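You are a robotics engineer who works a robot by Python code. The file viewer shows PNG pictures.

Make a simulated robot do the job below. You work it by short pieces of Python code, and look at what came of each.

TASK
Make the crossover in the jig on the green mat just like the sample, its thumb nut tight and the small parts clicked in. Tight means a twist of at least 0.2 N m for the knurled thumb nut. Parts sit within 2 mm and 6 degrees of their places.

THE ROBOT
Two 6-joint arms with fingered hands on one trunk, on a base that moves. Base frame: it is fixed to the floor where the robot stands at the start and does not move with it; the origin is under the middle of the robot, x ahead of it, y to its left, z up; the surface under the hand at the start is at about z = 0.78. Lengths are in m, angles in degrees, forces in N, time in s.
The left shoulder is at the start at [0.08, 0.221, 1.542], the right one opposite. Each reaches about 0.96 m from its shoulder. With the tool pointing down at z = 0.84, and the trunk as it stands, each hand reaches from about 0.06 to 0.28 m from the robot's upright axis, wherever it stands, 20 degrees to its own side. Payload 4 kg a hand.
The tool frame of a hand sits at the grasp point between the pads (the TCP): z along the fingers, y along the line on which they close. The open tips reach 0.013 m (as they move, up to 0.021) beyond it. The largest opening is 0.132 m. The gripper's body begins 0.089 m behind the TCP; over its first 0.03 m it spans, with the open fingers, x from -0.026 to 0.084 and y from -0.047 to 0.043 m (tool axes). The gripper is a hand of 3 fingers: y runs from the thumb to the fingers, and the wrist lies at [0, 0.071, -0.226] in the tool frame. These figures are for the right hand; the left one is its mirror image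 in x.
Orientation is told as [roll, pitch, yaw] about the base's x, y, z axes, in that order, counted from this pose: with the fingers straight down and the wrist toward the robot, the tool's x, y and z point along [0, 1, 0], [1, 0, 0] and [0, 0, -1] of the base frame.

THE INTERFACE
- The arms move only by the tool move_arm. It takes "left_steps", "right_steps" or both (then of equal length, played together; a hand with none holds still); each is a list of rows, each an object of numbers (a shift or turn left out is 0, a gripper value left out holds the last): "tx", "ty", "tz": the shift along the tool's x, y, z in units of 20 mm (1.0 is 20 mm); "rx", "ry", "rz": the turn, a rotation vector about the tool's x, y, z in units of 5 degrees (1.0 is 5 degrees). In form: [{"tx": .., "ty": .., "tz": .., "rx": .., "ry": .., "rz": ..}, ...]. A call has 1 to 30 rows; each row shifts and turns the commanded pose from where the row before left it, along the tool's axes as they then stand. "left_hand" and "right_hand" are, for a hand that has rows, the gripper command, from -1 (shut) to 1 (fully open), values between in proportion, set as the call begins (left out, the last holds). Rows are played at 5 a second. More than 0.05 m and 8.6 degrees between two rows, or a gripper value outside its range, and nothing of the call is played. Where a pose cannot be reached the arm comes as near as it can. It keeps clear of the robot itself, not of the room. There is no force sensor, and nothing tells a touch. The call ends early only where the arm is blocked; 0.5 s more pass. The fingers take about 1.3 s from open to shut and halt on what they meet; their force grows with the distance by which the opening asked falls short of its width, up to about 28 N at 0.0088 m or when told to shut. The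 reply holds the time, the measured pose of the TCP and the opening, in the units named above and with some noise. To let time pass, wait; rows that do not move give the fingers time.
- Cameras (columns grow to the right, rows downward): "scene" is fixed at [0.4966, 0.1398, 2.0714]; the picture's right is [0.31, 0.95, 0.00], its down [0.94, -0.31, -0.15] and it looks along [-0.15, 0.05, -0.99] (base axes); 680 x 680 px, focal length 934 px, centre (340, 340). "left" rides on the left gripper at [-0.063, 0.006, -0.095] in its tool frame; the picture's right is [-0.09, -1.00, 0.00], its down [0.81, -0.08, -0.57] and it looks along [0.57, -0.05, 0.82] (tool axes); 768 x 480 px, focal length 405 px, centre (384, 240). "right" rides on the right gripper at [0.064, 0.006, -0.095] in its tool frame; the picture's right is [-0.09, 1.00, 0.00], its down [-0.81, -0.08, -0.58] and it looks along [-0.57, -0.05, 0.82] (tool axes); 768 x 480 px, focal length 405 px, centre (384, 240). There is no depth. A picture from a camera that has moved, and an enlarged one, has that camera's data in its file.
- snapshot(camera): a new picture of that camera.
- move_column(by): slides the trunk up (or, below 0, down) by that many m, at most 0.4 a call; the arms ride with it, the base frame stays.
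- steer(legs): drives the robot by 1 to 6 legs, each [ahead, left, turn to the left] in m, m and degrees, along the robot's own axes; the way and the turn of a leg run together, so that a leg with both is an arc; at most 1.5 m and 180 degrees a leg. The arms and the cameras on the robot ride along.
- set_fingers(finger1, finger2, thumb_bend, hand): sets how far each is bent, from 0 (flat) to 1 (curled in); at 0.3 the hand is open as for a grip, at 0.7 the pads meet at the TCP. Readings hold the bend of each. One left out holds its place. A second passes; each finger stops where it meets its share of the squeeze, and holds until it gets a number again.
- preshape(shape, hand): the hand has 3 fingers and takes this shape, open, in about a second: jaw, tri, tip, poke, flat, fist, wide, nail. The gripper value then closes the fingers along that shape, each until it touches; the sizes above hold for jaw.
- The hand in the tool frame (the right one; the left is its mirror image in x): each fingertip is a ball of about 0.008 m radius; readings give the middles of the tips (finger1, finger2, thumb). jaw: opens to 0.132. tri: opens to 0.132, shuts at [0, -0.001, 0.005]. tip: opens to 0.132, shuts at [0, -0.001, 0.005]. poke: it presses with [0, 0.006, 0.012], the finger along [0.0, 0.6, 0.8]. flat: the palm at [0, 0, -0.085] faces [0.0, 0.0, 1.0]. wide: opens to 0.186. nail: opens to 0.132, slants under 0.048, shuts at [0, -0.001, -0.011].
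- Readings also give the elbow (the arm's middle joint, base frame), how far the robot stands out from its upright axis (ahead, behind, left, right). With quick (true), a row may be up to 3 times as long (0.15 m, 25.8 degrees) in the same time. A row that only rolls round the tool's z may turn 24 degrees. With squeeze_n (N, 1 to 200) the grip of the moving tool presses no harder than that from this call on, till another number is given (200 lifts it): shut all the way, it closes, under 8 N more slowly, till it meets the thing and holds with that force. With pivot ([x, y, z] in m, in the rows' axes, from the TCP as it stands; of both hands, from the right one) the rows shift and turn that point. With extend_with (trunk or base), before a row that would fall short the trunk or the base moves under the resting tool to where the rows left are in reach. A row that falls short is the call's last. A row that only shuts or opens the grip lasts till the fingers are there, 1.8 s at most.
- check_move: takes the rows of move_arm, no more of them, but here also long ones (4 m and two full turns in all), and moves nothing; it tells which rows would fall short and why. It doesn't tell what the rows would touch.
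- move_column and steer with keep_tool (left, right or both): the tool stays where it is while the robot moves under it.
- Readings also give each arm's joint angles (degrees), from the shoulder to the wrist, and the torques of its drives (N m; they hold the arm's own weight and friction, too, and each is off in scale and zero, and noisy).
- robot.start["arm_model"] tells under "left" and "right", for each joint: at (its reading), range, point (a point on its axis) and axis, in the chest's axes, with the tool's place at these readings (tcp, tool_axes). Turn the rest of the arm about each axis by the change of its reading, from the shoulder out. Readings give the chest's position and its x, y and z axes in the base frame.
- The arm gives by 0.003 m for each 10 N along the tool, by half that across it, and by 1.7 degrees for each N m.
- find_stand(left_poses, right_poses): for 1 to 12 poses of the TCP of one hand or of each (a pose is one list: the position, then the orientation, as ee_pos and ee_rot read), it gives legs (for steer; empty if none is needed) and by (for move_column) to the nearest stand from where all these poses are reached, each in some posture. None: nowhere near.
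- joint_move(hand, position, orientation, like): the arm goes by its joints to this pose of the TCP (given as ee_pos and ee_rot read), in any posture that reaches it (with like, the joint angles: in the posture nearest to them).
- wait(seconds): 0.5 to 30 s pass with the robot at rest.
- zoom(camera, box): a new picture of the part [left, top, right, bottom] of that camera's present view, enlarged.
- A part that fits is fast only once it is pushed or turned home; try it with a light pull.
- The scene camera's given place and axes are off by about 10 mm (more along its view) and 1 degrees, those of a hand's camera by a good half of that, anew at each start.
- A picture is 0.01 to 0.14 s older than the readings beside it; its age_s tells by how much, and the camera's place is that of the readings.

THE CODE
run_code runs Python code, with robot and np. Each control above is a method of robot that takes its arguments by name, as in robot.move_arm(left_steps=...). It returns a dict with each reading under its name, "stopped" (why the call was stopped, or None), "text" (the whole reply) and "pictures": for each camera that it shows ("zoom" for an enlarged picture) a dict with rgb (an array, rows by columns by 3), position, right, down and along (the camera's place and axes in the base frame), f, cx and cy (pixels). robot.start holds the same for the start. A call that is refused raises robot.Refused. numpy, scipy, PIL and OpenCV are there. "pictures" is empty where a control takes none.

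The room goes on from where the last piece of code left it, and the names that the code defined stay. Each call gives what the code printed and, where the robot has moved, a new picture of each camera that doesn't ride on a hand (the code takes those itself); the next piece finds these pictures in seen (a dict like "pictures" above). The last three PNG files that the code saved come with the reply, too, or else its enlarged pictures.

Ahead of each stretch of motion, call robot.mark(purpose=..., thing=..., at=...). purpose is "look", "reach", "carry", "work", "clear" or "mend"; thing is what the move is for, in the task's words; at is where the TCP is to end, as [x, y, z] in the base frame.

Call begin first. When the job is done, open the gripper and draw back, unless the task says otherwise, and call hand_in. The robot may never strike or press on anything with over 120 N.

Request:
begin()

```text
The code runs in /workdir/runs/start0.
time: 0.0
left_ee_pos: [0.6055, 0.2221, 0.9907]
left_ee_rot: [0.0, -28.7, 0.0]
left_opening: 0.132
left_shape: jaw
left_bend: [0.3, 0.3, 0.3]
left_fingertips: [[-0.0126, 0.0745, 0.005], [0.0117, 0.0746, 0.0047], [0.0002, -0.0746, 0.0037]]
left_joint angles: [0.0, 15.0, 0.0, 86.9, 0.0, -113.1, 0.0]
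left_joint torques: [0.82, 13.75, -0.25, 5.71, -0.13, -0.22, -0.21]
left_elbow: [0.2146, 0.223, 1.1899]
right_ee_pos: [0.6032, 0.0086, 0.9878]
right_ee_rot: [0.0, 0.0, -0.1]
right_opening: 0.1321
right_shape: jaw
right_bend: [0.3, 0.3, 0.3]
right_fingertips: [[0.0118, 0.0736, 0.0041], [-0.0122, 0.0741, 0.0049], [0.0002, -0.0748, 0.0038]]
right_joint angles: [-21.2, 48.0, 0.0, 30.6, 14.9, -115.8, 23.2]
right_joint torques: [-0.54, 17.12, 0.33, 3.57, 0.02, -0.62, -0.25]
right_elbow: [0.3667, -0.1109, 1.3166]
trunk travel left (down, up): [-0.795, 0.045]
robot x, y, heading: [0.0003, -0.0014, -0.0]
stands out: [0.737, 0.29, 0.294, 0.312]
chest position: [0.0046, 0.0008, 1.5433]
chest axes: [[1.0, 0.0, -0.0032], [0.0, 1.0, -0.0007], [0.0032, 0.0007, 1.0]]
at 0 s; pictures: scene
```

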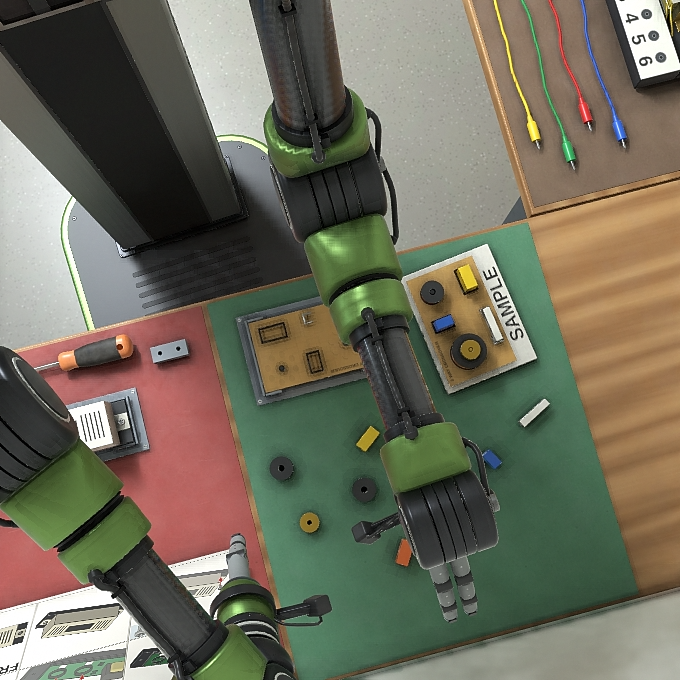

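```python
import numpy as np
from PIL import Image
print(robot.start.keys())
print(robot.start['arm_model'])
def save(p,name):
    Image.fromarray(np.asarray(p['rgb']).astype(np.uint8)).save(name)
r=robot.zoom(camera='scene',box=[390,230,560,400]); save(r['pictures']['zoom'],'z1.png'); print({k:v for k,v in r['pictures']['zoom'].items() if k!='rgb'}, r['pictures']['zoom']['rgb'].shape)
r=robot.zoom(camera='scene',box=[225,270,395,440]); save(r['pictures']['zoom'],'z2.png')
r=robot.zoom(camera='scene',box=[250,370,570,600]); save(r['pictures']['zoom'],'z3.png')
```

```text
dict_keys(['stopped', 'text', 'time', 'left_ee_pos', 'left_ee_rot', 'left_opening', 'left_shape', 'left_bend', 'left_fingertips', 'left_joint angles', 'left_joint torques', 'left_elbow', 'right_ee_pos', 'right_ee_rot', 'right_opening', 'right_shape', 'right_bend', 'right_fingertips', 'right_joint angles', 'right_joint torques', 'right_elbow', 'trunk travel left (down, up)', 'robot x, y, heading', 'stands out', 'chest position', 'chest axes', 'pictures', 'arm_model'])
{'left': {'at': [0.0, 14.99, 0.0, 86.92, 0.0, -113.14, 0.0], 'range': [[-107.0, 107.0], [-66.0, 124.0], [0.0, 0.0], [2.0, 147.0], [-164.0, 164.0], [-115.0, 115.0], [-172.0, 172.0]], 'point': [[0.0748, 0.2197, 0.1041], [0.0751, 0.2198, 0.0005], [0.1046, 0.2199, -0.1081], [0.2099, 0.22, -0.3515], [0.3248, 0.22, -0.3657], [0.5523, 0.22, -0.3169], [0.5388, 0.2201, -0.3857]], 'axis': [[-0.0032, -0.0007, 1.0], [0.0, -1.0, -0.0007], [0.0, 0.0, 0.0], [0.0, -1.0, -0.0007], [-0.9778, 0.0001, -0.2094], [0.0, -1.0, -0.0007], [0.1917, -0.0007, 0.9815]], 'slides': [False, False, False, False, False, False, False], 'tcp': [0.5996, 0.2202, -0.5486], 'tool_axes': [[0.0, 1.0, 0.0007], [0.875, -0.0004, 0.484], [0.484, 0.0006, -0.875]]}, 'right': {'at': [-21.18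, 48.05, 0.0, 30.6, 14.91, -115.81, 23.16], 'range': [[-107.0, 107.0], [-66.0, 124.0], [0.0, 0.0], [2.0, 147.0], [-164.0, 164.0], [-115.0, 115.0], [-172.0, 172.0]], 'point': [[0.0748, -0.2219, 0.1038], [0.0751, -0.2219, 0.0002], [0.1534, -0.1916, -0.0747], [0.3595, -0.1118, -0.2213], [0.4528, -0.0757, -0.2797], [0.6656, 0.0067, -0.3248], [0.6208, 0.0067, -0.3786]], 'axis': [[0.0032, 0.0007, -1.0], [0.3612, -0.9325, 0.0005], [0.0, 0.0, 0.0], [0.3612, -0.9325, 0.0005], [0.9148, 0.3543, -0.1938], [0.3026, -0.9192, -0.2518], [-0.639, 0.0004, -0.7692]], 'slides': [False, False, False, False, False, False, False], 'tcp': [0.596, 0.0068, -0.5507], 'tool_axes': [[-0.0001, 1.0, 0.0006], [1.0, 0.0001, 0.005], [0.005, 0.0006, -1.0]]}}
{'position': array([0.4966, 0.1398, 2.0714]), 'right': array([0.3139, 0.9495, 0.    ]), 'down': array([ 0.9383, -0.3102, -0.153 ]), 'along': array([-0.1453,  0.048 , -0.9882]), 'f': 3736.6, 'cx': -200.0, 'cy': 440.0, 'age_s': 0.062} (680, 680, 3)
at 0 s; pictures: z1.png, z2.png, z3.png
```

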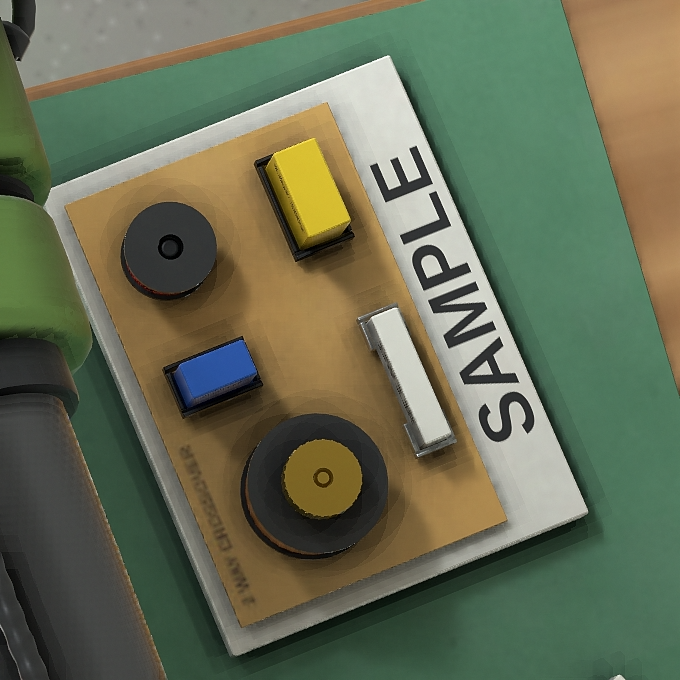

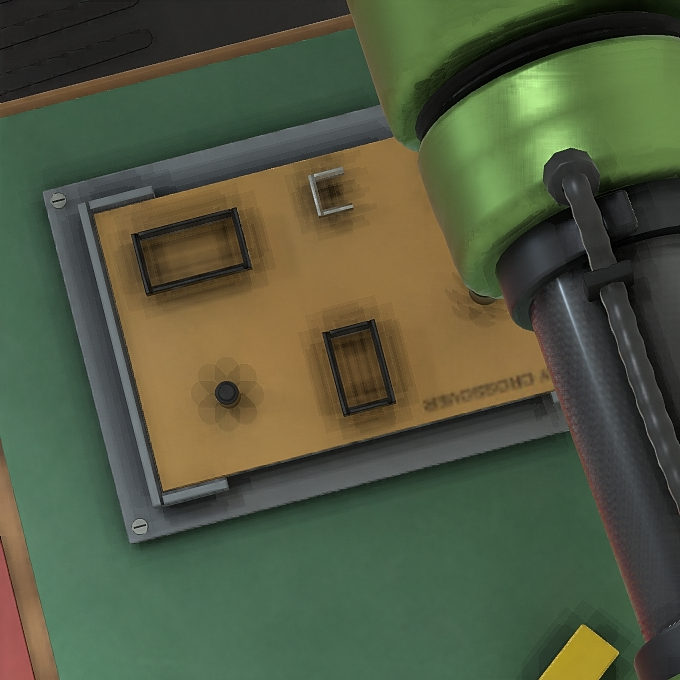

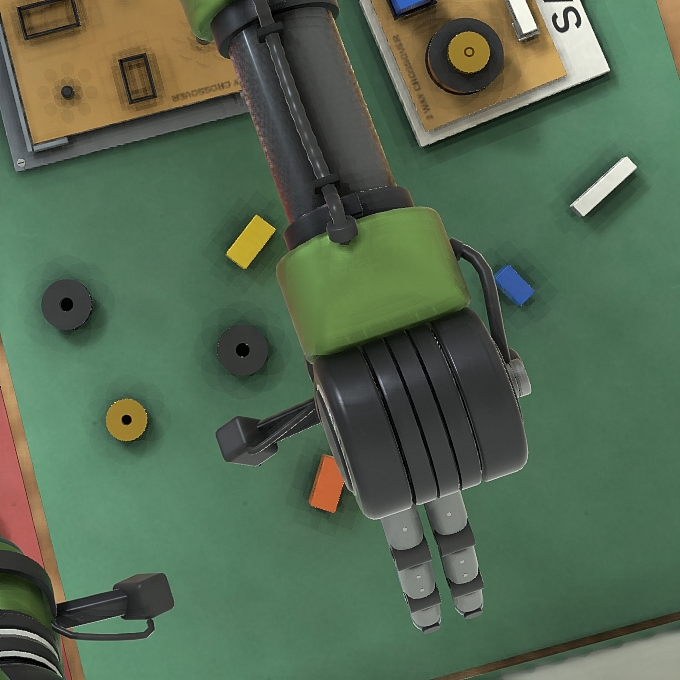

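```python
for c in ['left','right']:
    r=robot.snapshot(camera=c); p=r['pictures'][c]; save(p,c+'0.png'); print({k:v for k,v in p.items() if k!='rgb'})
    globals()[c+'0']=p
print(r.keys())
```

```text
{'position': array([0.5658, 0.1596, 1.0746]), 'right': array([-0.8744, -0.0923, -0.4764]), 'down': array([-0.3413,  0.8149,  0.4684]), 'along': array([ 0.345 ,  0.5722, -0.744 ]), 'f': 405.2, 'cx': 384.0, 'cy': 240.0, 'age_s': 0.057}
{'position': array([0.609 , 0.072 , 1.0817]), 'right': array([ 0.9959, -0.091 , -0.0023]), 'down': array([-0.0731, -0.8143,  0.5758]), 'along': array([-0.0543, -0.5733, -0.8176]), 'f': 405.2, 'cx': 384.0, 'cy': 240.0, 'age_s': 0.054}
dict_keys(['stopped', 'text', 'taken', 'pictures'])
at 0 s; pictures: left0.png, right0.png
```

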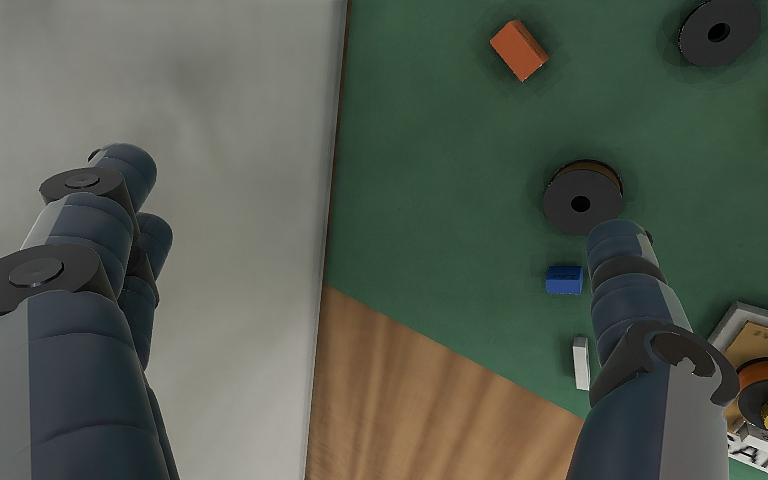

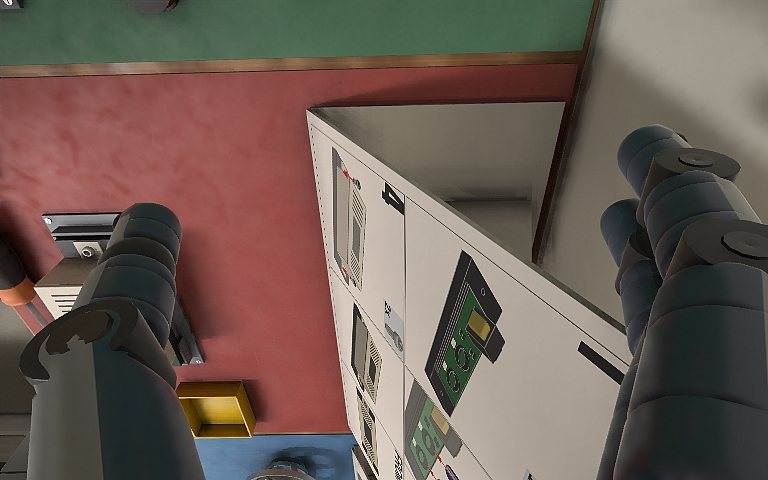

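```python
def Z(cam,box,name):
    r=robot.zoom(camera=cam,box=box); p=r['pictures']['zoom']; save(p,name); return p
zs1=Z('scene',[405,255,485,335],'z1.png')
zs2=Z('scene',[260,440,390,570],'z2.png')
zs3=Z('scene',[435,300,515,380],'z3.png')
```

```text
at 0 s; pictures: z1.png, z2.png, z3.png
```

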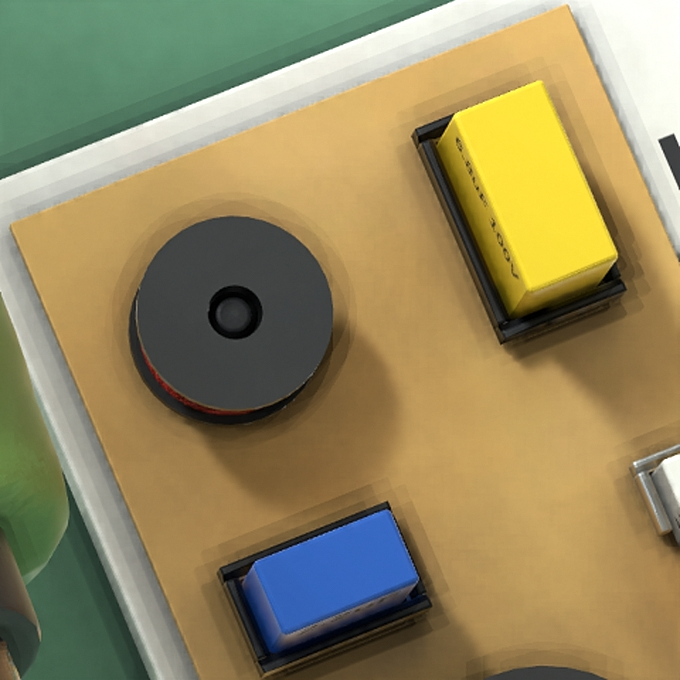

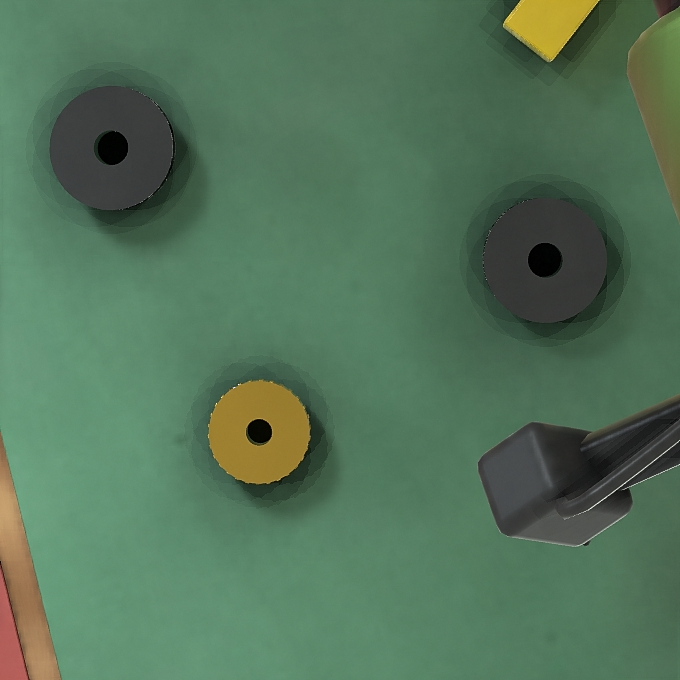

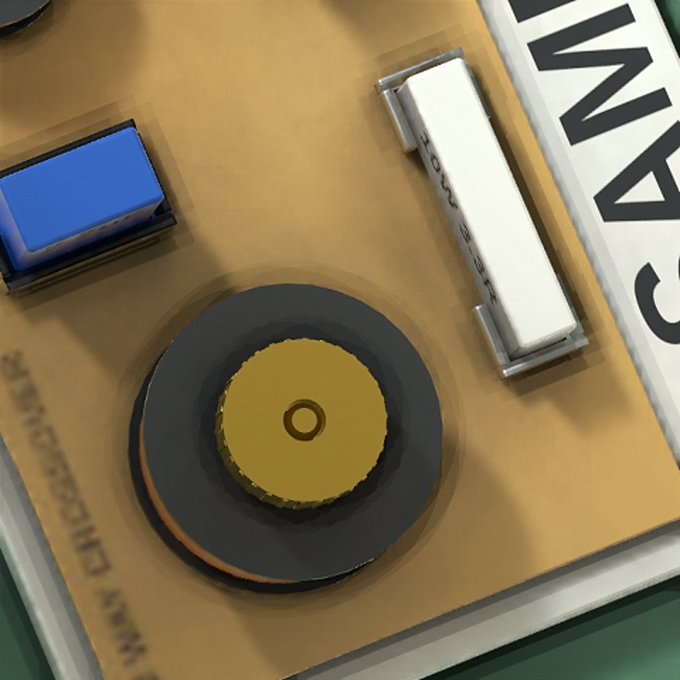

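```python
zl1=Z('left',[520,140,660,310],'z1.png')
zl2=Z('left',[648,0,768,100],'z2.png')
zr1=Z('right',[100,0,220,60],'z3.png')
```

```text
at 0 s; pictures: z1.png, z2.png, z3.png
```

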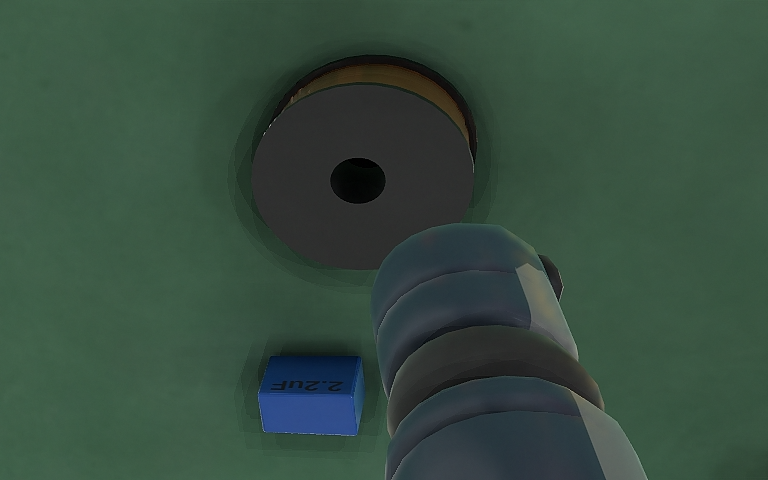

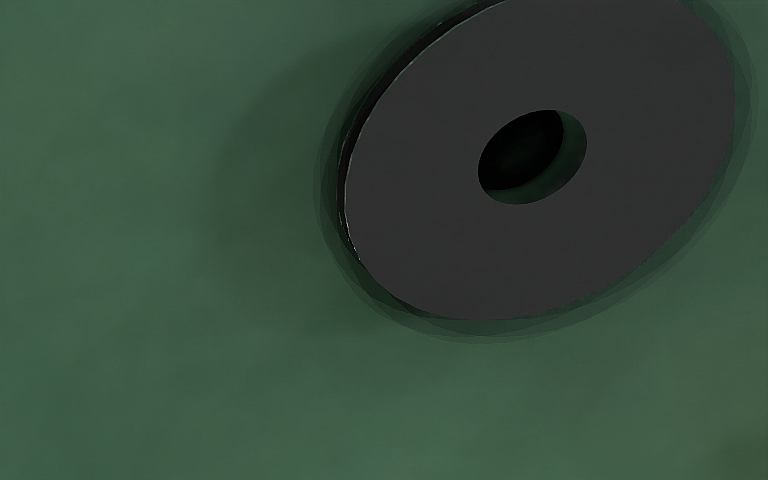

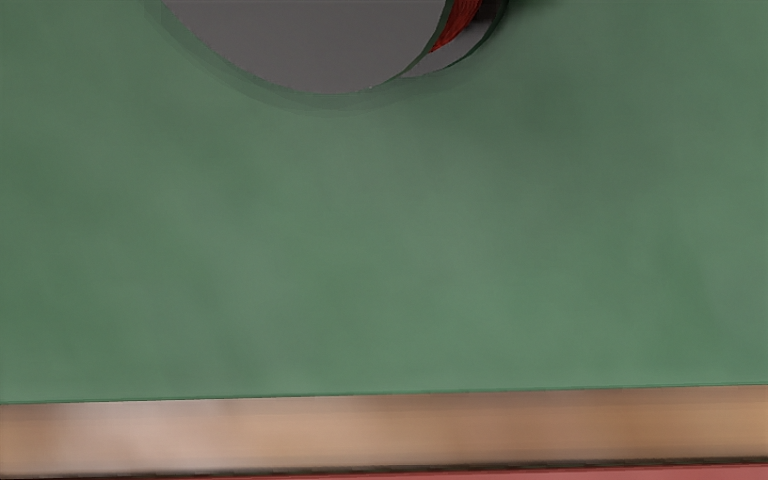

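```python
import cv2
from scipy.spatial.transform import Rotation as Rot
def ray(p,u,v):
    d=np.array(p['along'])+np.array(p['right'])*(u-p['cx'])/p['f']+np.array(p['down'])*(v-p['cy'])/p['f']
    return np.array(p['position']),d/np.linalg.norm(d)
def bp(p,u,v,z):
    o,d=ray(p,u,v); return o+d*(z-o[2])/d[2]
def proj(p,X):
    d=np.array(X)-np.array(p['position']); w=d@np.array(p['along'])
    return np.array([p['cx']+p['f']*(d@np.array(p['right']))/w, p['cy']+p['f']*(d@np.array(p['down']))/w])
def tri(obs):
    A=np.zeros((3,3));b=np.zeros(3)
    for p,u,v in obs:
        o,d=ray(p,u,v);M=np.eye(3)-np.outer(d,d);A+=M;b+=M@o
    X=np.linalg.solve(A,b)
    return X,[np.round(proj(p,X)-[u,v],1) for p,u,v in obs]
np.set_printoptions(precision=4,suppress=True,linewidth=150)
S0=robot.start['pictures']['scene']
for n,(u,v,z) in dict(coilA=(281.5,468,.80),coilB=(364,489.5,.80),nut=(309.5,522.5,.795),yel=(368,438,.80),blue=(492,459,.80),res=(534,412,.79),orange=(404,552,.8),
   jig_yel=(273,333,.795),jig_peg=(282,368,.81),jig_blue=(315,362,.795),jig_clip=(307,318,.8),jig_stud=(346,344,.79),s_coil=(432.5,291.5,.81),s_nut=(471,349.5,.83),s_y=(467,278,.81),s_b=(444,322,.81),s_r=(492,324,.8)).items():
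    print(n,bp(S0,u,v,z))
print('large',bp(left0,581,204,.805))
print('coilB',bp(left0,719,32,.80), 'blue',bp(left0,564,287,.80),'orange',bp(left0,519,50,.8))
print('right coil',bp(right0,152,-5,.80))
print(tri([(left0,719,32),(S0,364,489.5)]))
print(tri([(left0,564,287),(S0,492,459)]))
for u,v in [(307,109),(565,102),(628,362),(345,400)]: print(bp(right0,u,v,.78))
```

```text
coilA [0.4508 0.0718 0.8   ]
coilB [0.5128 0.1684 0.8   ]
nut [0.5314 0.0851 0.795 ]
yel [0.4492 0.1954 0.8   ]
blue [0.5285 0.3454 0.8   ]
res [0.4866 0.4234 0.79  ]
orange [0.6074 0.1928 0.8   ]
jig_yel [0.2705 0.1168 0.795 ]
jig_peg [0.323  0.1141 0.81  ]
jig_blue [0.3272 0.1595 0.795 ]
jig_clip [0.2661 0.1679 0.8   ]
jig_stud [0.3161 0.2082 0.79  ]
s_coil [0.2869 0.3433 0.81  ]
s_nut [0.3815 0.3631 0.83  ]
s_y [0.2839 0.3948 0.81  ]
s_b [0.3322 0.3443 0.81  ]
s_r [0.3543 0.4079 0.8   ]
large [0.5526 0.2802 0.805 ]
coilB [0.5254 0.1751 0.8   ] blue [0.5405 0.3502 0.8   ] orange [0.6181 0.1986 0.8   ]
right coil [0.4686 0.065  0.8   ]
(array([0.5146, 0.1743, 0.7331]), [array([ 6. , -7.9]), array([ 3.2, -0.4])])
(array([0.5347, 0.3463, 0.8033]), [array([9.4, 1.6]), array([2.5, 4.1])])
[ 0.5429 -0.016   0.78  ]
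[ 0.7325 -0.0281  0.78  ]
[ 0.8536 -0.3361  0.78  ]
[ 0.5175 -0.3811  0.78  ]
at 0 s; pictures: none, as the robot has not moved
```

```python
from scipy.optimize import least_squares
AM=robot.start['arm_model']
R0=np.array([[0,1,0],[1,0,0],[0,0,-1.]]).T
def rpy2R(r): return Rot.from_euler('xyz',r,degrees=True).as_matrix()@R0
def R2rpy(R): return Rot.from_matrix(R@R0.T).as_euler('xyz',degrees=True)
print(rpy2R([0,-28.7,0]).T)
CH=np.array(robot.start['chest position'])
def fk(h,q,chest=None,full=False):
    m=AM[h]; chest=CH if chest is None else np.array(chest)
    R=np.eye(3);t=np.zeros(3);pts=[]
    for i in range(7):
        a=np.array(m['axis'][i]);p=np.array(m['point'][i]);pts.append(R@p+t+chest)
        if i==2: continue
        Ri=Rot.from_rotvec(a/np.linalg.norm(a)*np.radians(q[i]-m['at'][i])).as_matrix()
        t=t+R@(p-Ri@p);R=R@Ri
    P=R@np.array(m['tcp'])+t+chest;T=R@np.array(m['tool_axes']).T
    return (P,T,pts) if full else (P,T)
IDX=[0,1,3,4,5,6]
def ik(h,P,T,q0,chest=None):
    rg=np.array(AM[h]['range'])[IDX]
    def f(x):
        q=np.zeros(7);q[IDX]=x;p,t=fk(h,q,chest)
        return np.r_[(p-P)*1000,Rot.from_matrix(t@T.T).as_rotvec()*200]
    x0=np.clip(np.array(q0,float)[IDX],rg[:,0]+.01,rg[:,1]-.01)
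    s=least_squares(f,x0,bounds=(rg[:,0],rg[:,1]),xtol=1e-6,ftol=1e-6,max_nfev=60)
    q=np.zeros(7);q[IDX]=s.x
    return q,np.linalg.norm(s.fun)
qL=np.array(robot.start['left_joint angles']);qR=np.array(robot.start['right_joint angles'])
for dz in [0,-0.1,-0.2]:
  for nm,P in [('stud',[0.32,0.21,0.83]),('coilA',[0.46,0.07,0.79]),('res',[0.49,0.42,0.785])]:
    out=[]
    for sg in [1,-1]:
        q=qL.copy()
        for yaw in range(0,181,15):
            q,e=ik('left',np.array(P),rpy2R([0,0,sg*yaw]),q,CH+[0,0,dz])
            out.append((sg*yaw,'ok' if e<1 else 'X'))
    print(dz,nm,[o[0] for o in sorted(out) if o[1]=='ok'])
```

```text
[[ 0.      1.      0.    ]
 [ 0.8771  0.      0.4802]
 [ 0.4802  0.     -0.8771]]
0 stud [-165, -150, -135, -120, -105, -90, -75, -60, -45, -30, 30, 45, 60, 75, 90, 105, 120, 135, 150, 165]
0 coilA [-180, -165, -150, -135, -120, -105, -90, -75, -60, -45, -30, -15, 0, 0, 15, 30, 45, 60, 75, 90, 105, 120, 135, 150]
0 res [-45]
-0.1 stud [-165, -150, -135, -120, -105, -90, -75, 75, 90, 105, 120, 135, 150, 165]
-0.1 coilA [-180, -165, -150, -135, -120, -105, -90, -75, 30, 45, 60, 75, 90, 105, 120, 135, 150]
-0.1 res [-135, -120, -105, -90, -75, -60, -45, -30, -15, 0, 0, 60, 75, 90, 105, 120, 135, 150, 165, 180]
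-0.2 stud [-165, -150, -135, -120, -105, 90, 105, 120, 135, 150, 165]
-0.2 coilA [-180, -165, -150, -135, -120, -105, 60, 75, 90, 105, 120, 135, 150]
-0.2 res [-135, -120, -105, -90, -75, -60, -45, 105, 120, 135, 150, 165, 180]
at 0 s; pictures: none, as the robot has not moved
```

```python
def ranges(h,P,dz,step=5,dxy=(0,0)):
    ok=[]
    q0=qL if h=='left' else qR
    ch=CH+[dxy[0],dxy[1],dz]
    sh=ch[:2]+[0.075,0.22 if h=='left' else -0.22]
    a0=np.degrees(np.arctan2(P[1]-sh[1],P[0]-sh[0]));a0=5*round(a0/5)
    for sg in [1,-1]:
        q=q0.copy()
        for yaw in range(0,200,step):
            q,e=ik(h,np.array(P),rpy2R([0,0,a0+sg*yaw]),q,ch)
            if e<0.5: ok.append(a0+sg*yaw)
    ok=sorted(set(ok));out=[]
    for a in ok:
        if out and a-out[-1][1]<=step: out[-1][1]=a
        else: out.append([a,a])
    return out
pts=dict(stud=[0.32,0.21,0.83],p_res=[0.268,0.19,0.805],p_yel=[0.27,0.117,0.815],p_blue=[0.327,0.16,0.81],peg=[0.323,0.114,0.81],
 blue=[0.533,0.347,0.795],res=[0.49,0.425,0.792],yel=[0.455,0.197,0.80],coilA=[0.46,0.07,0.795],large=[0.545,0.278,0.797],nut=[0.538,0.087,0.792])
import time;t=time.time()
for n,P in pts.items():
    print(n,[(dz,ranges('left',P,dz,10)) for dz in [0.04,0,-0.05,-0.1]])
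print(time.time()-t)
```

```text
stud [(0.04, [[-175, 165]]), (0, [[-175, -35], [25, 165]]), (-0.05, [[-175, -55], [55, 165]]), (-0.1, [[-175, -75], [65, 165]])]
p_res [(0.04, [[-180, 160]]), (0, [[-180, 160]]), (-0.05, [[-180, -50], [30, 160]]), (-0.1, [[-180, -70], [60, 160]])]
p_yel [(0.04, [[-200, 140]]), (0, [[-200, 140]]), (-0.05, [[-200, -80], [20, 140]]), (-0.1, [[-200, -100], [40, 140]])]
p_blue [(0.04, [[-185, 155]]), (0, [[-185, 155]]), (-0.05, [[-185, -65], [35, 155]]), (-0.1, [[-185, -85], [55, 155]])]
peg [(0.04, [[-195, 145]]), (0, [[-195, 145]]), (-0.05, [[-195, -75], [25, 145]]), (-0.1, [[-195, -95], [45, 145]])]
blue [(0.04, [[-95, -95]]), (0, []), (-0.05, [[-155, 185]]), (-0.1, [[-155, -15], [45, 185]])]
res [(0.04, [[135, 135]]), (0, [[95, 95]]), (-0.05, [[-145, 195]]), (-0.1, [[-145, -5], [65, 195]])]
yel [(0.04, [[-175, 165]]), (0, [[-175, 165]]), (-0.05, [[-175, -35], [25, 165]]), (-0.1, [[-175, -65], [55, 165]])]
coilA [(0.04, [[-80, -80], [40, 40]]), (0, [[-190, 150]]), (-0.05, [[-190, 150]]), (-0.1, [[-190, -70], [30, 150]])]
large [(0.04, [[115, 115]]), (0, [[-65, -65]]), (-0.05, [[-165, 175]]), (-0.1, [[-165, -25], [35, 175]])]
nut [(0.04, [[105, 105]]), (0, [[65, 65]]), (-0.05, [[-45, -45], [15, 15]]), (-0.1, [[-185, 155]])]
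43.54389834403992
at 0 s; pictures: none, as the robot has not moved
```

```python
for n in ['stud','p_res','p_yel','peg','yel','coilA','nut']:
    print(n,[(dz,ranges('right',pts[n],dz,10)) for dz in [0,-0.05,-0.1,-0.15]])
```

```text
stud [(0, [[0, 0]]), (-0.05, [[-110, 230]]), (-0.1, [[-110, 10], [110, 230]]), (-0.15, [[-110, -10], [130, 230]])]
p_res [(0, []), (-0.05, [[-105, 235]]), (-0.1, [[-105, 15], [115, 235]]), (-0.15, [[-105, -5], [135, 235]])]
p_yel [(0, [[-110, 230]]), (-0.05, [[-110, 20], [100, 230]]), (-0.1, [[-110, 0], [120, 230]]), (-0.15, [])]
peg [(0, [[-115, 225]]), (-0.05, [[-115, 35], [75, 225]]), (-0.1, [[-115, -5], [115, 225]]), (-0.15, [])]
yel [(0, [[-110, -110], [200, 200]]), (-0.05, [[-60, -60]]), (-0.1, [[120, 120]]), (-0.15, [[10, 10], [90, 90]])]
coilA [(0, [[-45, -45]]), (-0.05, [[5, 15], [65, 65]]), (-0.1, [[-135, 25], [55, 205]]), (-0.15, [[-135, -25], [95, 205]])]
nut [(0, [[-115, -115], [185, 185]]), (-0.05, []), (-0.1, [[-35, -35], [105, 105]]), (-0.15, [[5, 5], [65, 65]])]
at 0 s; pictures: none, as the robot has not moved
```

```python
def rows_to(P0,T0,P1,T1,n):
    # straight line + slerp, as tool-frame rows
    rv=Rot.from_matrix(T0.T@T1).as_rotvec();rows=[];T=T0.copy()
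    for i in range(n):
        d=T.T@(np.array(P1)-P0)/n/0.02;r=np.degrees(rv/n)/5
        rows.append(dict(tx=d[0],ty=d[1],tz=d[2],rx=r[0],ry=r[1],rz=r[2]));T=T@Rot.from_rotvec(rv/n).as_matrix()
    return [{k:float(v) for k,v in r.items()} for r in rows]
PL=np.array(robot.start['left_ee_pos']);TL=rpy2R(robot.start['left_ee_rot'])
for P,yaw in [([0.533,0.347,0.795],-71),([0.533,0.347,0.795],108),([0.49,0.425,0.792],20),([0.268,0.19,0.805],-6),([0.32,0.21,0.83],0)]:
    r=robot.check_move(left_steps=rows_to(PL,TL,P,rpy2R([0,0,yaw]),10)); print(P,yaw,r['text'])
```

```text
[0.533, 0.347, 0.795] -71 every row is in reach
left fingertips at the last pose, as now bent (base frame): [[0.545, 0.272, 0.79], [0.567, 0.28, 0.79], [0.507, 0.417, 0.791]]
[0.533, 0.347, 0.795] 108 every row is in reach
left fingertips at the last pose, as now bent (base frame): [[0.52, 0.42, 0.79], [0.498, 0.413, 0.79], [0.555, 0.275, 0.791]]
[0.49, 0.425, 0.792] 20 left hand would fall short: row 10 (row 10: the arm is stretched; short by 0.03 m and 3.0 degrees; the last pose is in reach with the trunk moved by -0.05 m; with extend_with the robot looks for a place from which the rows are in reach)
left fingertips at the last pose, as now bent (base frame): [[0.563, 0.438, 0.786], [0.554, 0.46, 0.786], [0.418, 0.398, 0.788]]
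[0.268, 0.19, 0.805] -6 left hand would fall short: row 3 (row 3: joint 5 at its end (1 is at the shoulder); short by 0.02 m and 2.0 degrees; another posture of the arm reaches the last pose; with extend_with the robot looks for a place from which the rows are in reach)
left fingertips at the last pose, as now bent (base frame): [[0.339, 0.169, 0.8], [0.342, 0.193, 0.8], [0.192, 0.197, 0.801]]
[0.32, 0.21, 0.83] 0 left hand would fall short: row 3, 5 (row 3: joint 5 at its end (1 is at the shoulder); short by 0.034 m and 3.0 degrees; no clear posture reaches the last pose from here; it does with the base 0.1 m ahead and 0.0 to the left; it does with the tool turned by [11.0, -11.0, 0.0] degrees about the base axes; with extend_with the robot looks for a place from which the rows are in reach)
left fingertips at the last pose, as now bent (base frame): [[0.393, 0.197, 0.825], [0.393, 0.221, 0.825], [0.244, 0.209, 0.826]]
at 0 s; pictures: scene
```

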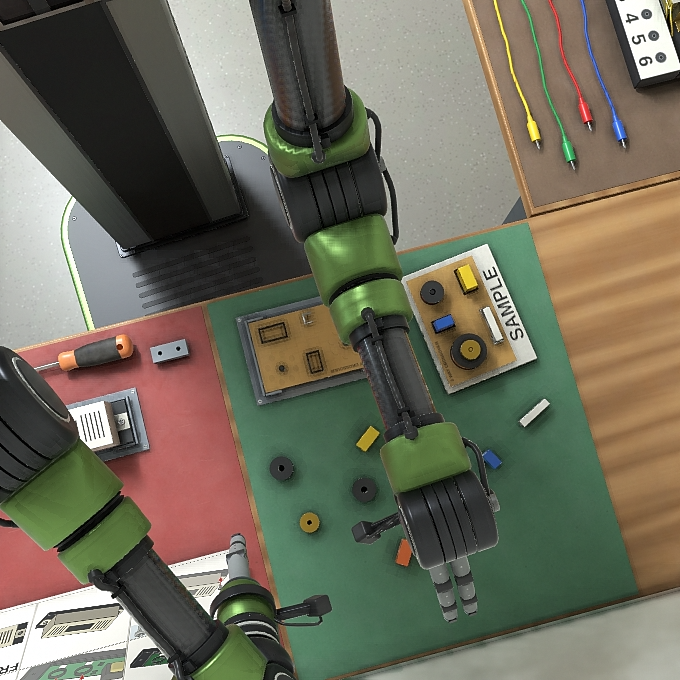

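```python
ps=[]
for i in range(6):
    r=robot.snapshot(camera='left');p=r['pictures']['left'];ps.append(np.r_[p['position'],p['along'],p['right']])
print(np.array(ps)); print(r['text']); print(r['taken'])
za=Z('scene',[512,390,557,435],'z1.png')
zb=Z('left',[540,320,620,400],'z2.png')
zc=Z('left',[680,290,768,480],'z3.png')
```

```text
[[ 0.5658  0.1596  1.0746  0.345   0.5722 -0.744  -0.8744 -0.0923 -0.4764]
 [ 0.5658  0.1596  1.0746  0.345   0.5722 -0.744  -0.8744 -0.0923 -0.4764]
 [ 0.5658  0.1596  1.0746  0.345   0.5722 -0.744  -0.8744 -0.0923 -0.4764]
 [ 0.5658  0.1596  1.0746  0.345   0.5722 -0.744  -0.8744 -0.0923 -0.4764]
 [ 0.5658  0.1596  1.0746  0.345   0.5722 -0.744  -0.8744 -0.0923 -0.4764]
 [ 0.5658  0.1596  1.0746  0.345   0.5722 -0.744  -0.8744 -0.0923 -0.4764]]
taken
at 0 s; pictures: z1.png, z2.png, z3.png
```

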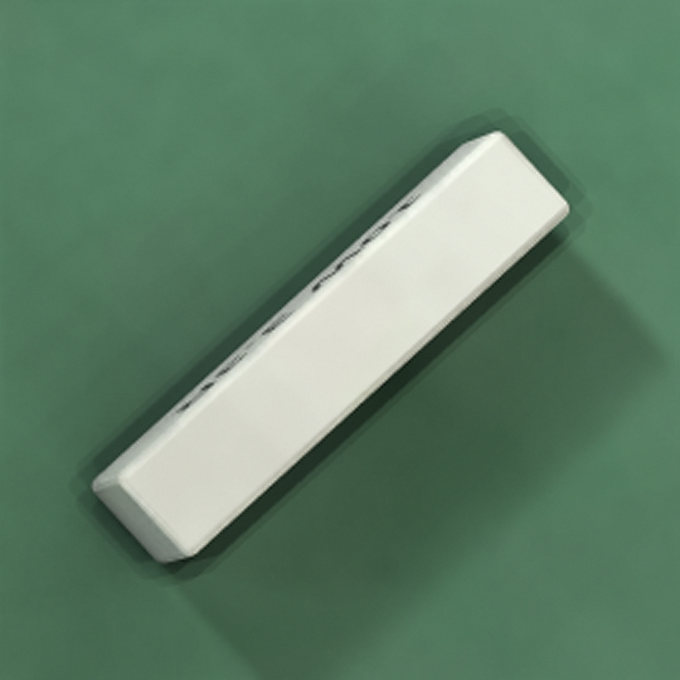

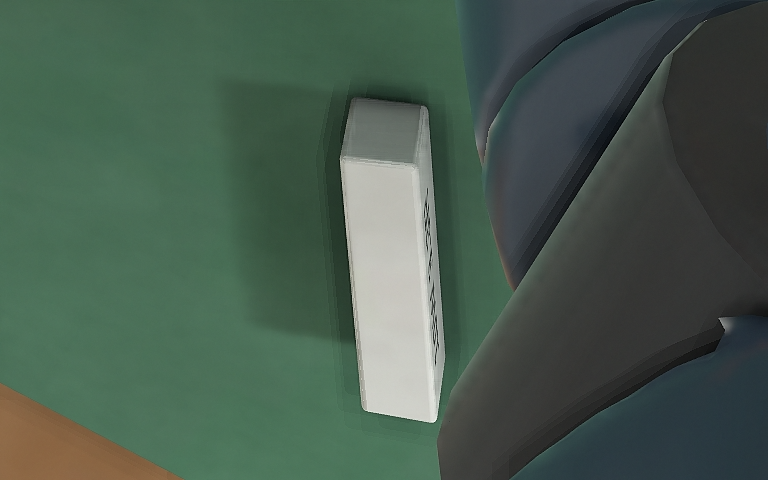

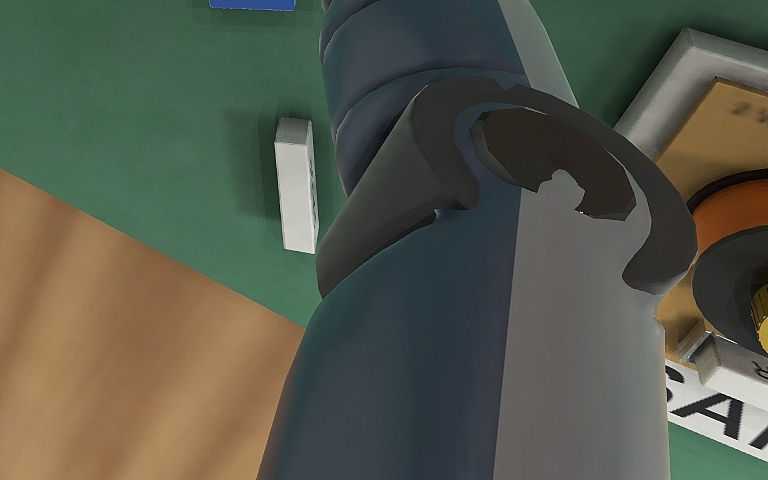

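```python
# elbow angle of full stretch
for e in range(2,50,4):
    P,T,pp=fk('left',[0,15,0,e,0,-90,0],full=True); print(e,round(np.linalg.norm(pp[5]-pp[1]),4),end='; ')
print()
print(np.round(fk('left',qL,full=True)[2],3))
def ik(h,P,T,q0,chest=None,emin=30):
    rg=np.array(AM[h]['range'])[IDX].copy();rg[2,0]=emin
    def f(x):
        q=np.zeros(7);q[IDX]=x;p,t=fk(h,q,chest)
        return np.r_[(p-P)*1000,Rot.from_matrix(t@T.T).as_rotvec()*200]
    x0=np.clip(np.array(q0,float)[IDX],rg[:,0]+.01,rg[:,1]-.01)
    s=least_squares(f,x0,bounds=(rg[:,0],rg[:,1]),xtol=1e-6,ftol=1e-6,max_nfev=60)
    q=np.zeros(7);q[IDX]=s.x
    return q,np.linalg.norm(s.fun)
def seed(h,yaw): 
    return np.array([0,15,0,60,0,-90,0.])
def ikyaw(h,P,yaw,dz=0,rp=(0,0),emin=22):
    q=seed(h,0);ch=CH+[0,0,dz]
    for y in np.linspace(0,yaw,max(2,int(abs(yaw)/20)+1)):
        q,e=ik(h,np.array(P),rpy2R([0,0,y])@Rot.from_euler('xy',rp,degrees=True).as_matrix(),q,ch,emin)
    return np.round(q,1),round(e,2)
for n,yaws in dict(blue=[108,-72],res=[20,-160,200],yel=[50,-130],coilA=[45,90],large=[45,90],nut=[45,90],p_blue=[84,-96],p_res=[-6,174,-186],p_yel=[-6,-186],peg=[0,45],stud=[0,60]).items():
    for y in yaws: print(n,y,*[(dz,)+ikyaw('left',pts[n],y,dz) for dz in [0,-0.04]])
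```

```text
2 0.7183; 6 0.7201; 10 0.721; 14 0.721; 18 0.7201; 22 0.7184; 26 0.7158; 30 0.7123; 34 0.708; 38 0.7028; 42 0.6967; 46 0.6898; 
[[0.079 0.22  1.647]
 [0.08  0.221 1.544]
 [0.109 0.221 1.435]
 [0.215 0.221 1.192]
 [0.329 0.221 1.178]
 [0.557 0.221 1.226]
 [0.544 0.221 1.158]]
blue 108 (0, array([ 24.2,  24.7,   0. ,  36.2,  42.2, -71.9,  66.2]), np.float64(0.0)) (-0.04, array([ 24.2,  19. ,   0. ,  52.8,  40.4, -80.2,  73.7]), np.float64(0.0))
blue -72 (0, array([  7.1,  26.6,   0. ,  32.9, -41.1, -73.6, -62. ]), np.float64(0.0)) (-0.04, array([  7.1,  20.3,   0. ,  50.9, -39.5, -82.6, -69.8]), np.float64(0.0))
res 20 (0, array([ 25.7,  33.8,   0. ,  22. ,  -3.7, -92. ,  -4.6]), np.float64(19.24)) (-0.04, array([ 25.7,  36.6,   0. ,  22.2,  -3.7, -98.8,  -4.9]), np.float64(0.0))
res -160 (0, array([  23. ,    6.4,    0. ,   61.6,  -10.4,  -27.8, -172. ]), np.float64(25.39)) (-0.04, array([  22.6,    3.3,    0. ,   72.7,   -9.9,  -35.7, -172. ]), np.float64(28.63))
res 200 (0, array([ 27.7,   6.7,   0. ,  62. ,  10. , -29.6, 165.3]), np.float64(0.0)) (-0.04, array([ 27.7,   3.8,   0. ,  72.9,   8.1, -37.4, 167.6]), np.float64(0.0))
yel 50 (0, array([  4.1,  12.1,   0. ,  56.3,  27.8, -97.9,  42.5]), np.float64(0.0)) (-0.04, array([   4.1,    9. ,    0. ,   67.8,   28.6, -105.3,   46.5]), np.float64(0.0))
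yel -130 (0, array([-13.4,  -2.1,   0. ,  73.8, -41.9, -59.2, -98.5]), np.float64(0.0)) (-0.04, array([ -13.4,   -4.4,    0. ,   83.4,  -39.4,  -64.7, -103.9]), np.float64(0.0))
coilA 45 (0, array([-13.3,  16.8,   0. ,  48.6,  33.2, -89.6,  50.8]), np.float64(0.0)) (-0.04, array([-13.3,  12.9,   0. ,  61.7,  33.5, -97.2,  55.8]), np.float64(0.0))
coilA 90 (0, array([-12. ,   6.5,   0. ,  62.9,  43.2, -66.9,  85.3]), np.float64(0.0)) (-0.04, array([-12. ,   3.7,   0. ,  73.6,  41.3, -72.7,  90.9]), np.float64(0.0))
large 45 (0, array([ 11.6,  34.1,   0. ,  22. ,  20.6, -88.1,  26.7]), np.float64(15.74)) (-0.04, array([ 11.8,  33.5,   0. ,  29.1,  20.8, -97.3,  29.4]), np.float64(0.0))
large 90 (0, array([ 15.4,  27.4,   0. ,  32. ,  39.7, -76. ,  58.9]), np.float64(0.0)) (-0.04, array([ 15.4,  20.9,   0. ,  50.3,  38.4, -85.3,  66.5]), np.float64(0.0))
nut 45 (0, array([ -9.6,  33.3,   0. ,  22. ,  31.9, -80.2,  41.9]), np.float64(12.94)) (-0.04, array([ -9.4,  30.4,   0. ,  33.7,  31.6, -90.3,  47.1]), np.float64(0.0))
nut 90 (0, array([ -7.9,  22.3,   0. ,  39.5,  45.2, -64.1,  76.5]), np.float64(0.0)) (-0.04, array([ -7.9,  17.2,   0. ,  55.1,  42.2, -71.6,  84.3]), np.float64(0.0))
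p_blue 84 (0, array([  2.1, -15.3,   0. ,  88.1,  40. , -82.1,  72.9]), np.float64(0.0)) (-0.04, array([  2.1, -17.4,   0. ,  96.9,  39.6, -87.2,  77.2]), np.float64(0.0))
p_blue -96 (0, array([-28.8, -12.6,   0. ,  85.9, -36.2, -91.2, -62.1]), np.float64(0.0)) (-0.04, array([-28.8, -14.7,   0. ,  94.7, -36.5, -96.6, -66.1]), np.float64(0.0))
p_res -6 (0, array([  -8.5,  -14. ,    0. ,   86.2,    1.8, -112.3,    2.5]), np.float64(0.0)) (-0.04, array([  -8.6,  -18.1,    0. ,   96. ,    1.9, -115. ,    2.9]), np.float64(12.56))
p_res 174 (0, array([ -4.6, -33.6,   0. ,  98.2,   7.9, -24.9, 172. ]), np.float64(9.64)) (-0.04, array([ -3.9, -36.5,   0. , 107. ,   7.7, -30.7, 172. ]), np.float64(10.53))
p_res -186 (0, array([ -11.5,  -33.4,    0. ,   98.3,   -8.1,  -25.4, -168.4]), np.float64(0.0)) (-0.04, array([ -11.4,  -36.3,    0. ,  107. ,   -6.7,  -31.2, -170.1]), np.float64(0.0))
p_yel -6 (0, array([ -23.3,  -11.4,    0. ,   85.8,   12. , -112.8,   18. ]), np.float64(0.0)) (-0.04, array([ -24. ,  -15.4,    0. ,   95.6,   12.7, -115. ,   20.2]), np.float64(13.83))
p_yel -186 (0, array([ -39.2,  -29.7,    0. ,   98.5,  -33.8,  -39. , -125.8]), np.float64(0.0)) (-0.04, array([ -39.2,  -32.2,    0. ,  107.1,  -30.2,  -44.1, -130.6]), np.float64(0.0))
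peg 0 (0, array([ -18.9,   -3.9,    0. ,   77.6,   13. , -111.8,   19.6]), np.float64(0.0)) (-0.04, array([ -19.4,   -7.6,    0. ,   87.7,   13.7, -115. ,   21.8]), np.float64(12.52))
peg 45 (0, array([-11.1,  -8.9,   0. ,  82.5,  32.6, -97.6,  53.5]), np.float64(0.0)) (-0.04, array([ -11.1,  -10.9,    0. ,   91.5,   33.3, -103.3,   57.3]), np.float64(0.0))
stud 0 (0, array([  -2.1,   -9.2,    0. ,   85.9,    1.5, -115. ,    2.3]), np.float64(8.12)) (-0.04, array([  -2.2,  -14.2,    0. ,   96.4,    1.6, -115. ,    2.6]), np.float64(29.76))
stud 60 (0, array([  10.4,  -12.7,    0. ,   89.6,   30.2, -103.5,   49.8]), np.float64(0.0)) (-0.04, array([  10.4,  -14.4,    0. ,   97.9,   31.2, -109.3,   53.3]), np.float64(0.0))
at 0 s; pictures: none, as the robot has not moved
```

```python
from scipy.interpolate import PchipInterpolator
import pickle
def Tof(a):  # a = (yaw, tilt about tool x, tilt about tool y)
    return rpy2R([0,0,a[0]])@Rot.from_euler('x',a[1],degrees=True).as_matrix()@Rot.from_euler('y',a[2],degrees=True).as_matrix()
print(R2rpy(Tof([0,-28.7,0])))
cmd={'left':np.r_[robot.start['left_ee_pos'],0,-28.7,0]}
last=robot.start
def plan(h,wps,vmax=0.03,wmax=7.0,n=None,ease=True):
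    W=np.array([cmd[h]]+[np.array(w,float) for w in wps])
    seg=[max(np.linalg.norm(b[:3]-a[:3])/vmax,np.linalg.norm(b[3:]-a[3:])/wmax,1e-3) for a,b in zip(W[:-1],W[1:])]
    s=np.r_[0,np.cumsum(seg)];f=PchipInterpolator(s,W,axis=0)
    if n is None: n=int(np.ceil(s[-1]+(1.0 if ease and s[-1]>2 else 0)))
    n=max(n,1)
    w=np.ones(n)
    if ease and n>=4: w[0]=w[-1]=0.5
    u=np.cumsum(w)/w.sum()*s[-1]
    return [W[0]]+[f(x) for x in u]
def torows(Q):
    rows=[]
    for a,b in zip(Q[:-1],Q[1:]):
        Ta,Tb=Tof(a[3:]),Tof(b[3:]);d=Ta.T@(b[:3]-a[:3])/0.02;r=np.degrees(Rot.from_matrix(Ta.T@Tb).as_rotvec())/5
        rows.append(dict(zip(['tx','ty','tz','rx','ry','rz'],map(float,np.r_[d,r]))))
    return rows
def sim(h,Q,show=True):
    q=np.array(last[h+'_joint angles']);ch=np.array(last['chest position']);out=[]
    for a in Q:
        q,e=ik(h,a[:3],Tof(a[3:]),q,ch,16);out.append(np.r_[q[IDX],e])
    out=np.array(out)
    if show: print('n',len(Q)-1,'qmin',out.min(0).round(0),'qmax',out.max(0).round(1),'maxstep',np.abs(np.diff(out[:,:6],axis=0)).max().round(1))
    return out
LOG=[]
def state(r,h='left'):
    P=np.array(r[h+'_ee_pos']);T=rpy2R(r[h+'_ee_rot']);c=cmd[h]
    print('t',r['time'],'stop',r['stopped'],'pos',P,'rot',r[h+'_ee_rot'],'err mm',((P-c[:3])*1000).round(1),'deg',np.degrees(Rot.from_matrix(T@Tof(c[3:]).T).as_rotvec()).round(2))
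    print('  open',r[h+'_opening'],'tips',r[h+'_fingertips'],'bend',r[h+'_bend'])
    print('  q',r[h+'_joint angles'],'tau',r[h+'_joint torques'],'chest',r['chest position'],'R',r['right_ee_pos'])
def run(h,Q,grip=None,quiet=False,**kw):
    global last
    rows=torows(Q);args={h+'_steps':rows}
    if grip is not None: args[h+'_hand']=float(grip)
    r=robot.move_arm(**args,**kw);cmd[h]=np.array(Q[-1]);last=r;LOG.append((cmd[h].copy(),{k:v for k,v in r.items() if k!='pictures'}))
    if not quiet or r['stopped']: state(r,h)
    if r['stopped'] or 'short' in r['text']: print(r['text'])
    return r
def go(wps,grip=None,h='left',vmax=0.03,wmax=7.0,n=None,ease=True,**kw):
    return run(h,plan(h,wps,vmax,wmax,n,ease),grip,**kw)
V={}
def mosaic(cam,name,k=3):
    # the whole view of a hand camera, put together from enlarged pictures
    p=robot.snapshot(camera=cam)['pictures'][cam];w,hh=768//k,480//k
    big=np.zeros((480*k,768*k,3),np.uint8)
    for i in range(k):
        for j in range(k):
            z=robot.zoom(camera=cam,box=[j*w,i*hh,(j+1)*w,(i+1)*hh])['pictures']['zoom']
            big[i*480:(i+1)*480,j*768:(j+1)*768]=z['rgb']
            if i==0 and j==0: z0=z
    m=dict(p);m.update(rgb=big,f=z0['f'],cx=z0['cx'],cy=z0['cy'],small=p['rgb'],cam=cam,ee=np.array(last[cam+'_ee_pos']),rot=np.array(last[cam+'_ee_rot']),tips=np.array(last[cam+'_fingertips']),cmd=cmd.get(cam,np.zeros(6)).copy(),q=np.array(last[cam+'_joint angles']))
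    V[name]=m;return m
m=mosaic('left','v0',6);print(m['f'],m['cx'],m['cy'],m['rgb'].shape)
Q=plan('left',[[0.57,0.29,0.955,50,-10,0]]);sim('left',Q);print(robot.check_move(left_steps=torows(Q))['text'])
```

```text
[  0.  -28.7   0. ]
2431.4 2304.0 1440.0 (2880, 4608, 3)
n 9 qmin [   0.   15.   71.    0. -115.   -0.    0.] qmax [  10.3   21.6   85.9   20.7 -112.6   45.     6.9] maxstep 6.1
left hand would fall short: row 3, 4, 7 (row 3: joint 5 at its end (1 is at the shoulder); short by 0.005 m and 3.0 degrees; no clear posture reaches the last pose from here; it does with the base 0.0 m ahead and 0.1 to the left; it does with the tool turned by [15.0, 1.0, 2.0] degrees about the base axes; with extend_with the robot looks for a place from which the rows are in reach)
left fingertips at the last pose, as now bent (base frame): [[0.626, 0.337, 0.962], [0.607, 0.353, 0.962], [0.522, 0.233, 0.938]]
at 0 s; pictures: scene, 062_zoom.png, 063_zoom.png, 064_zoom.png
```

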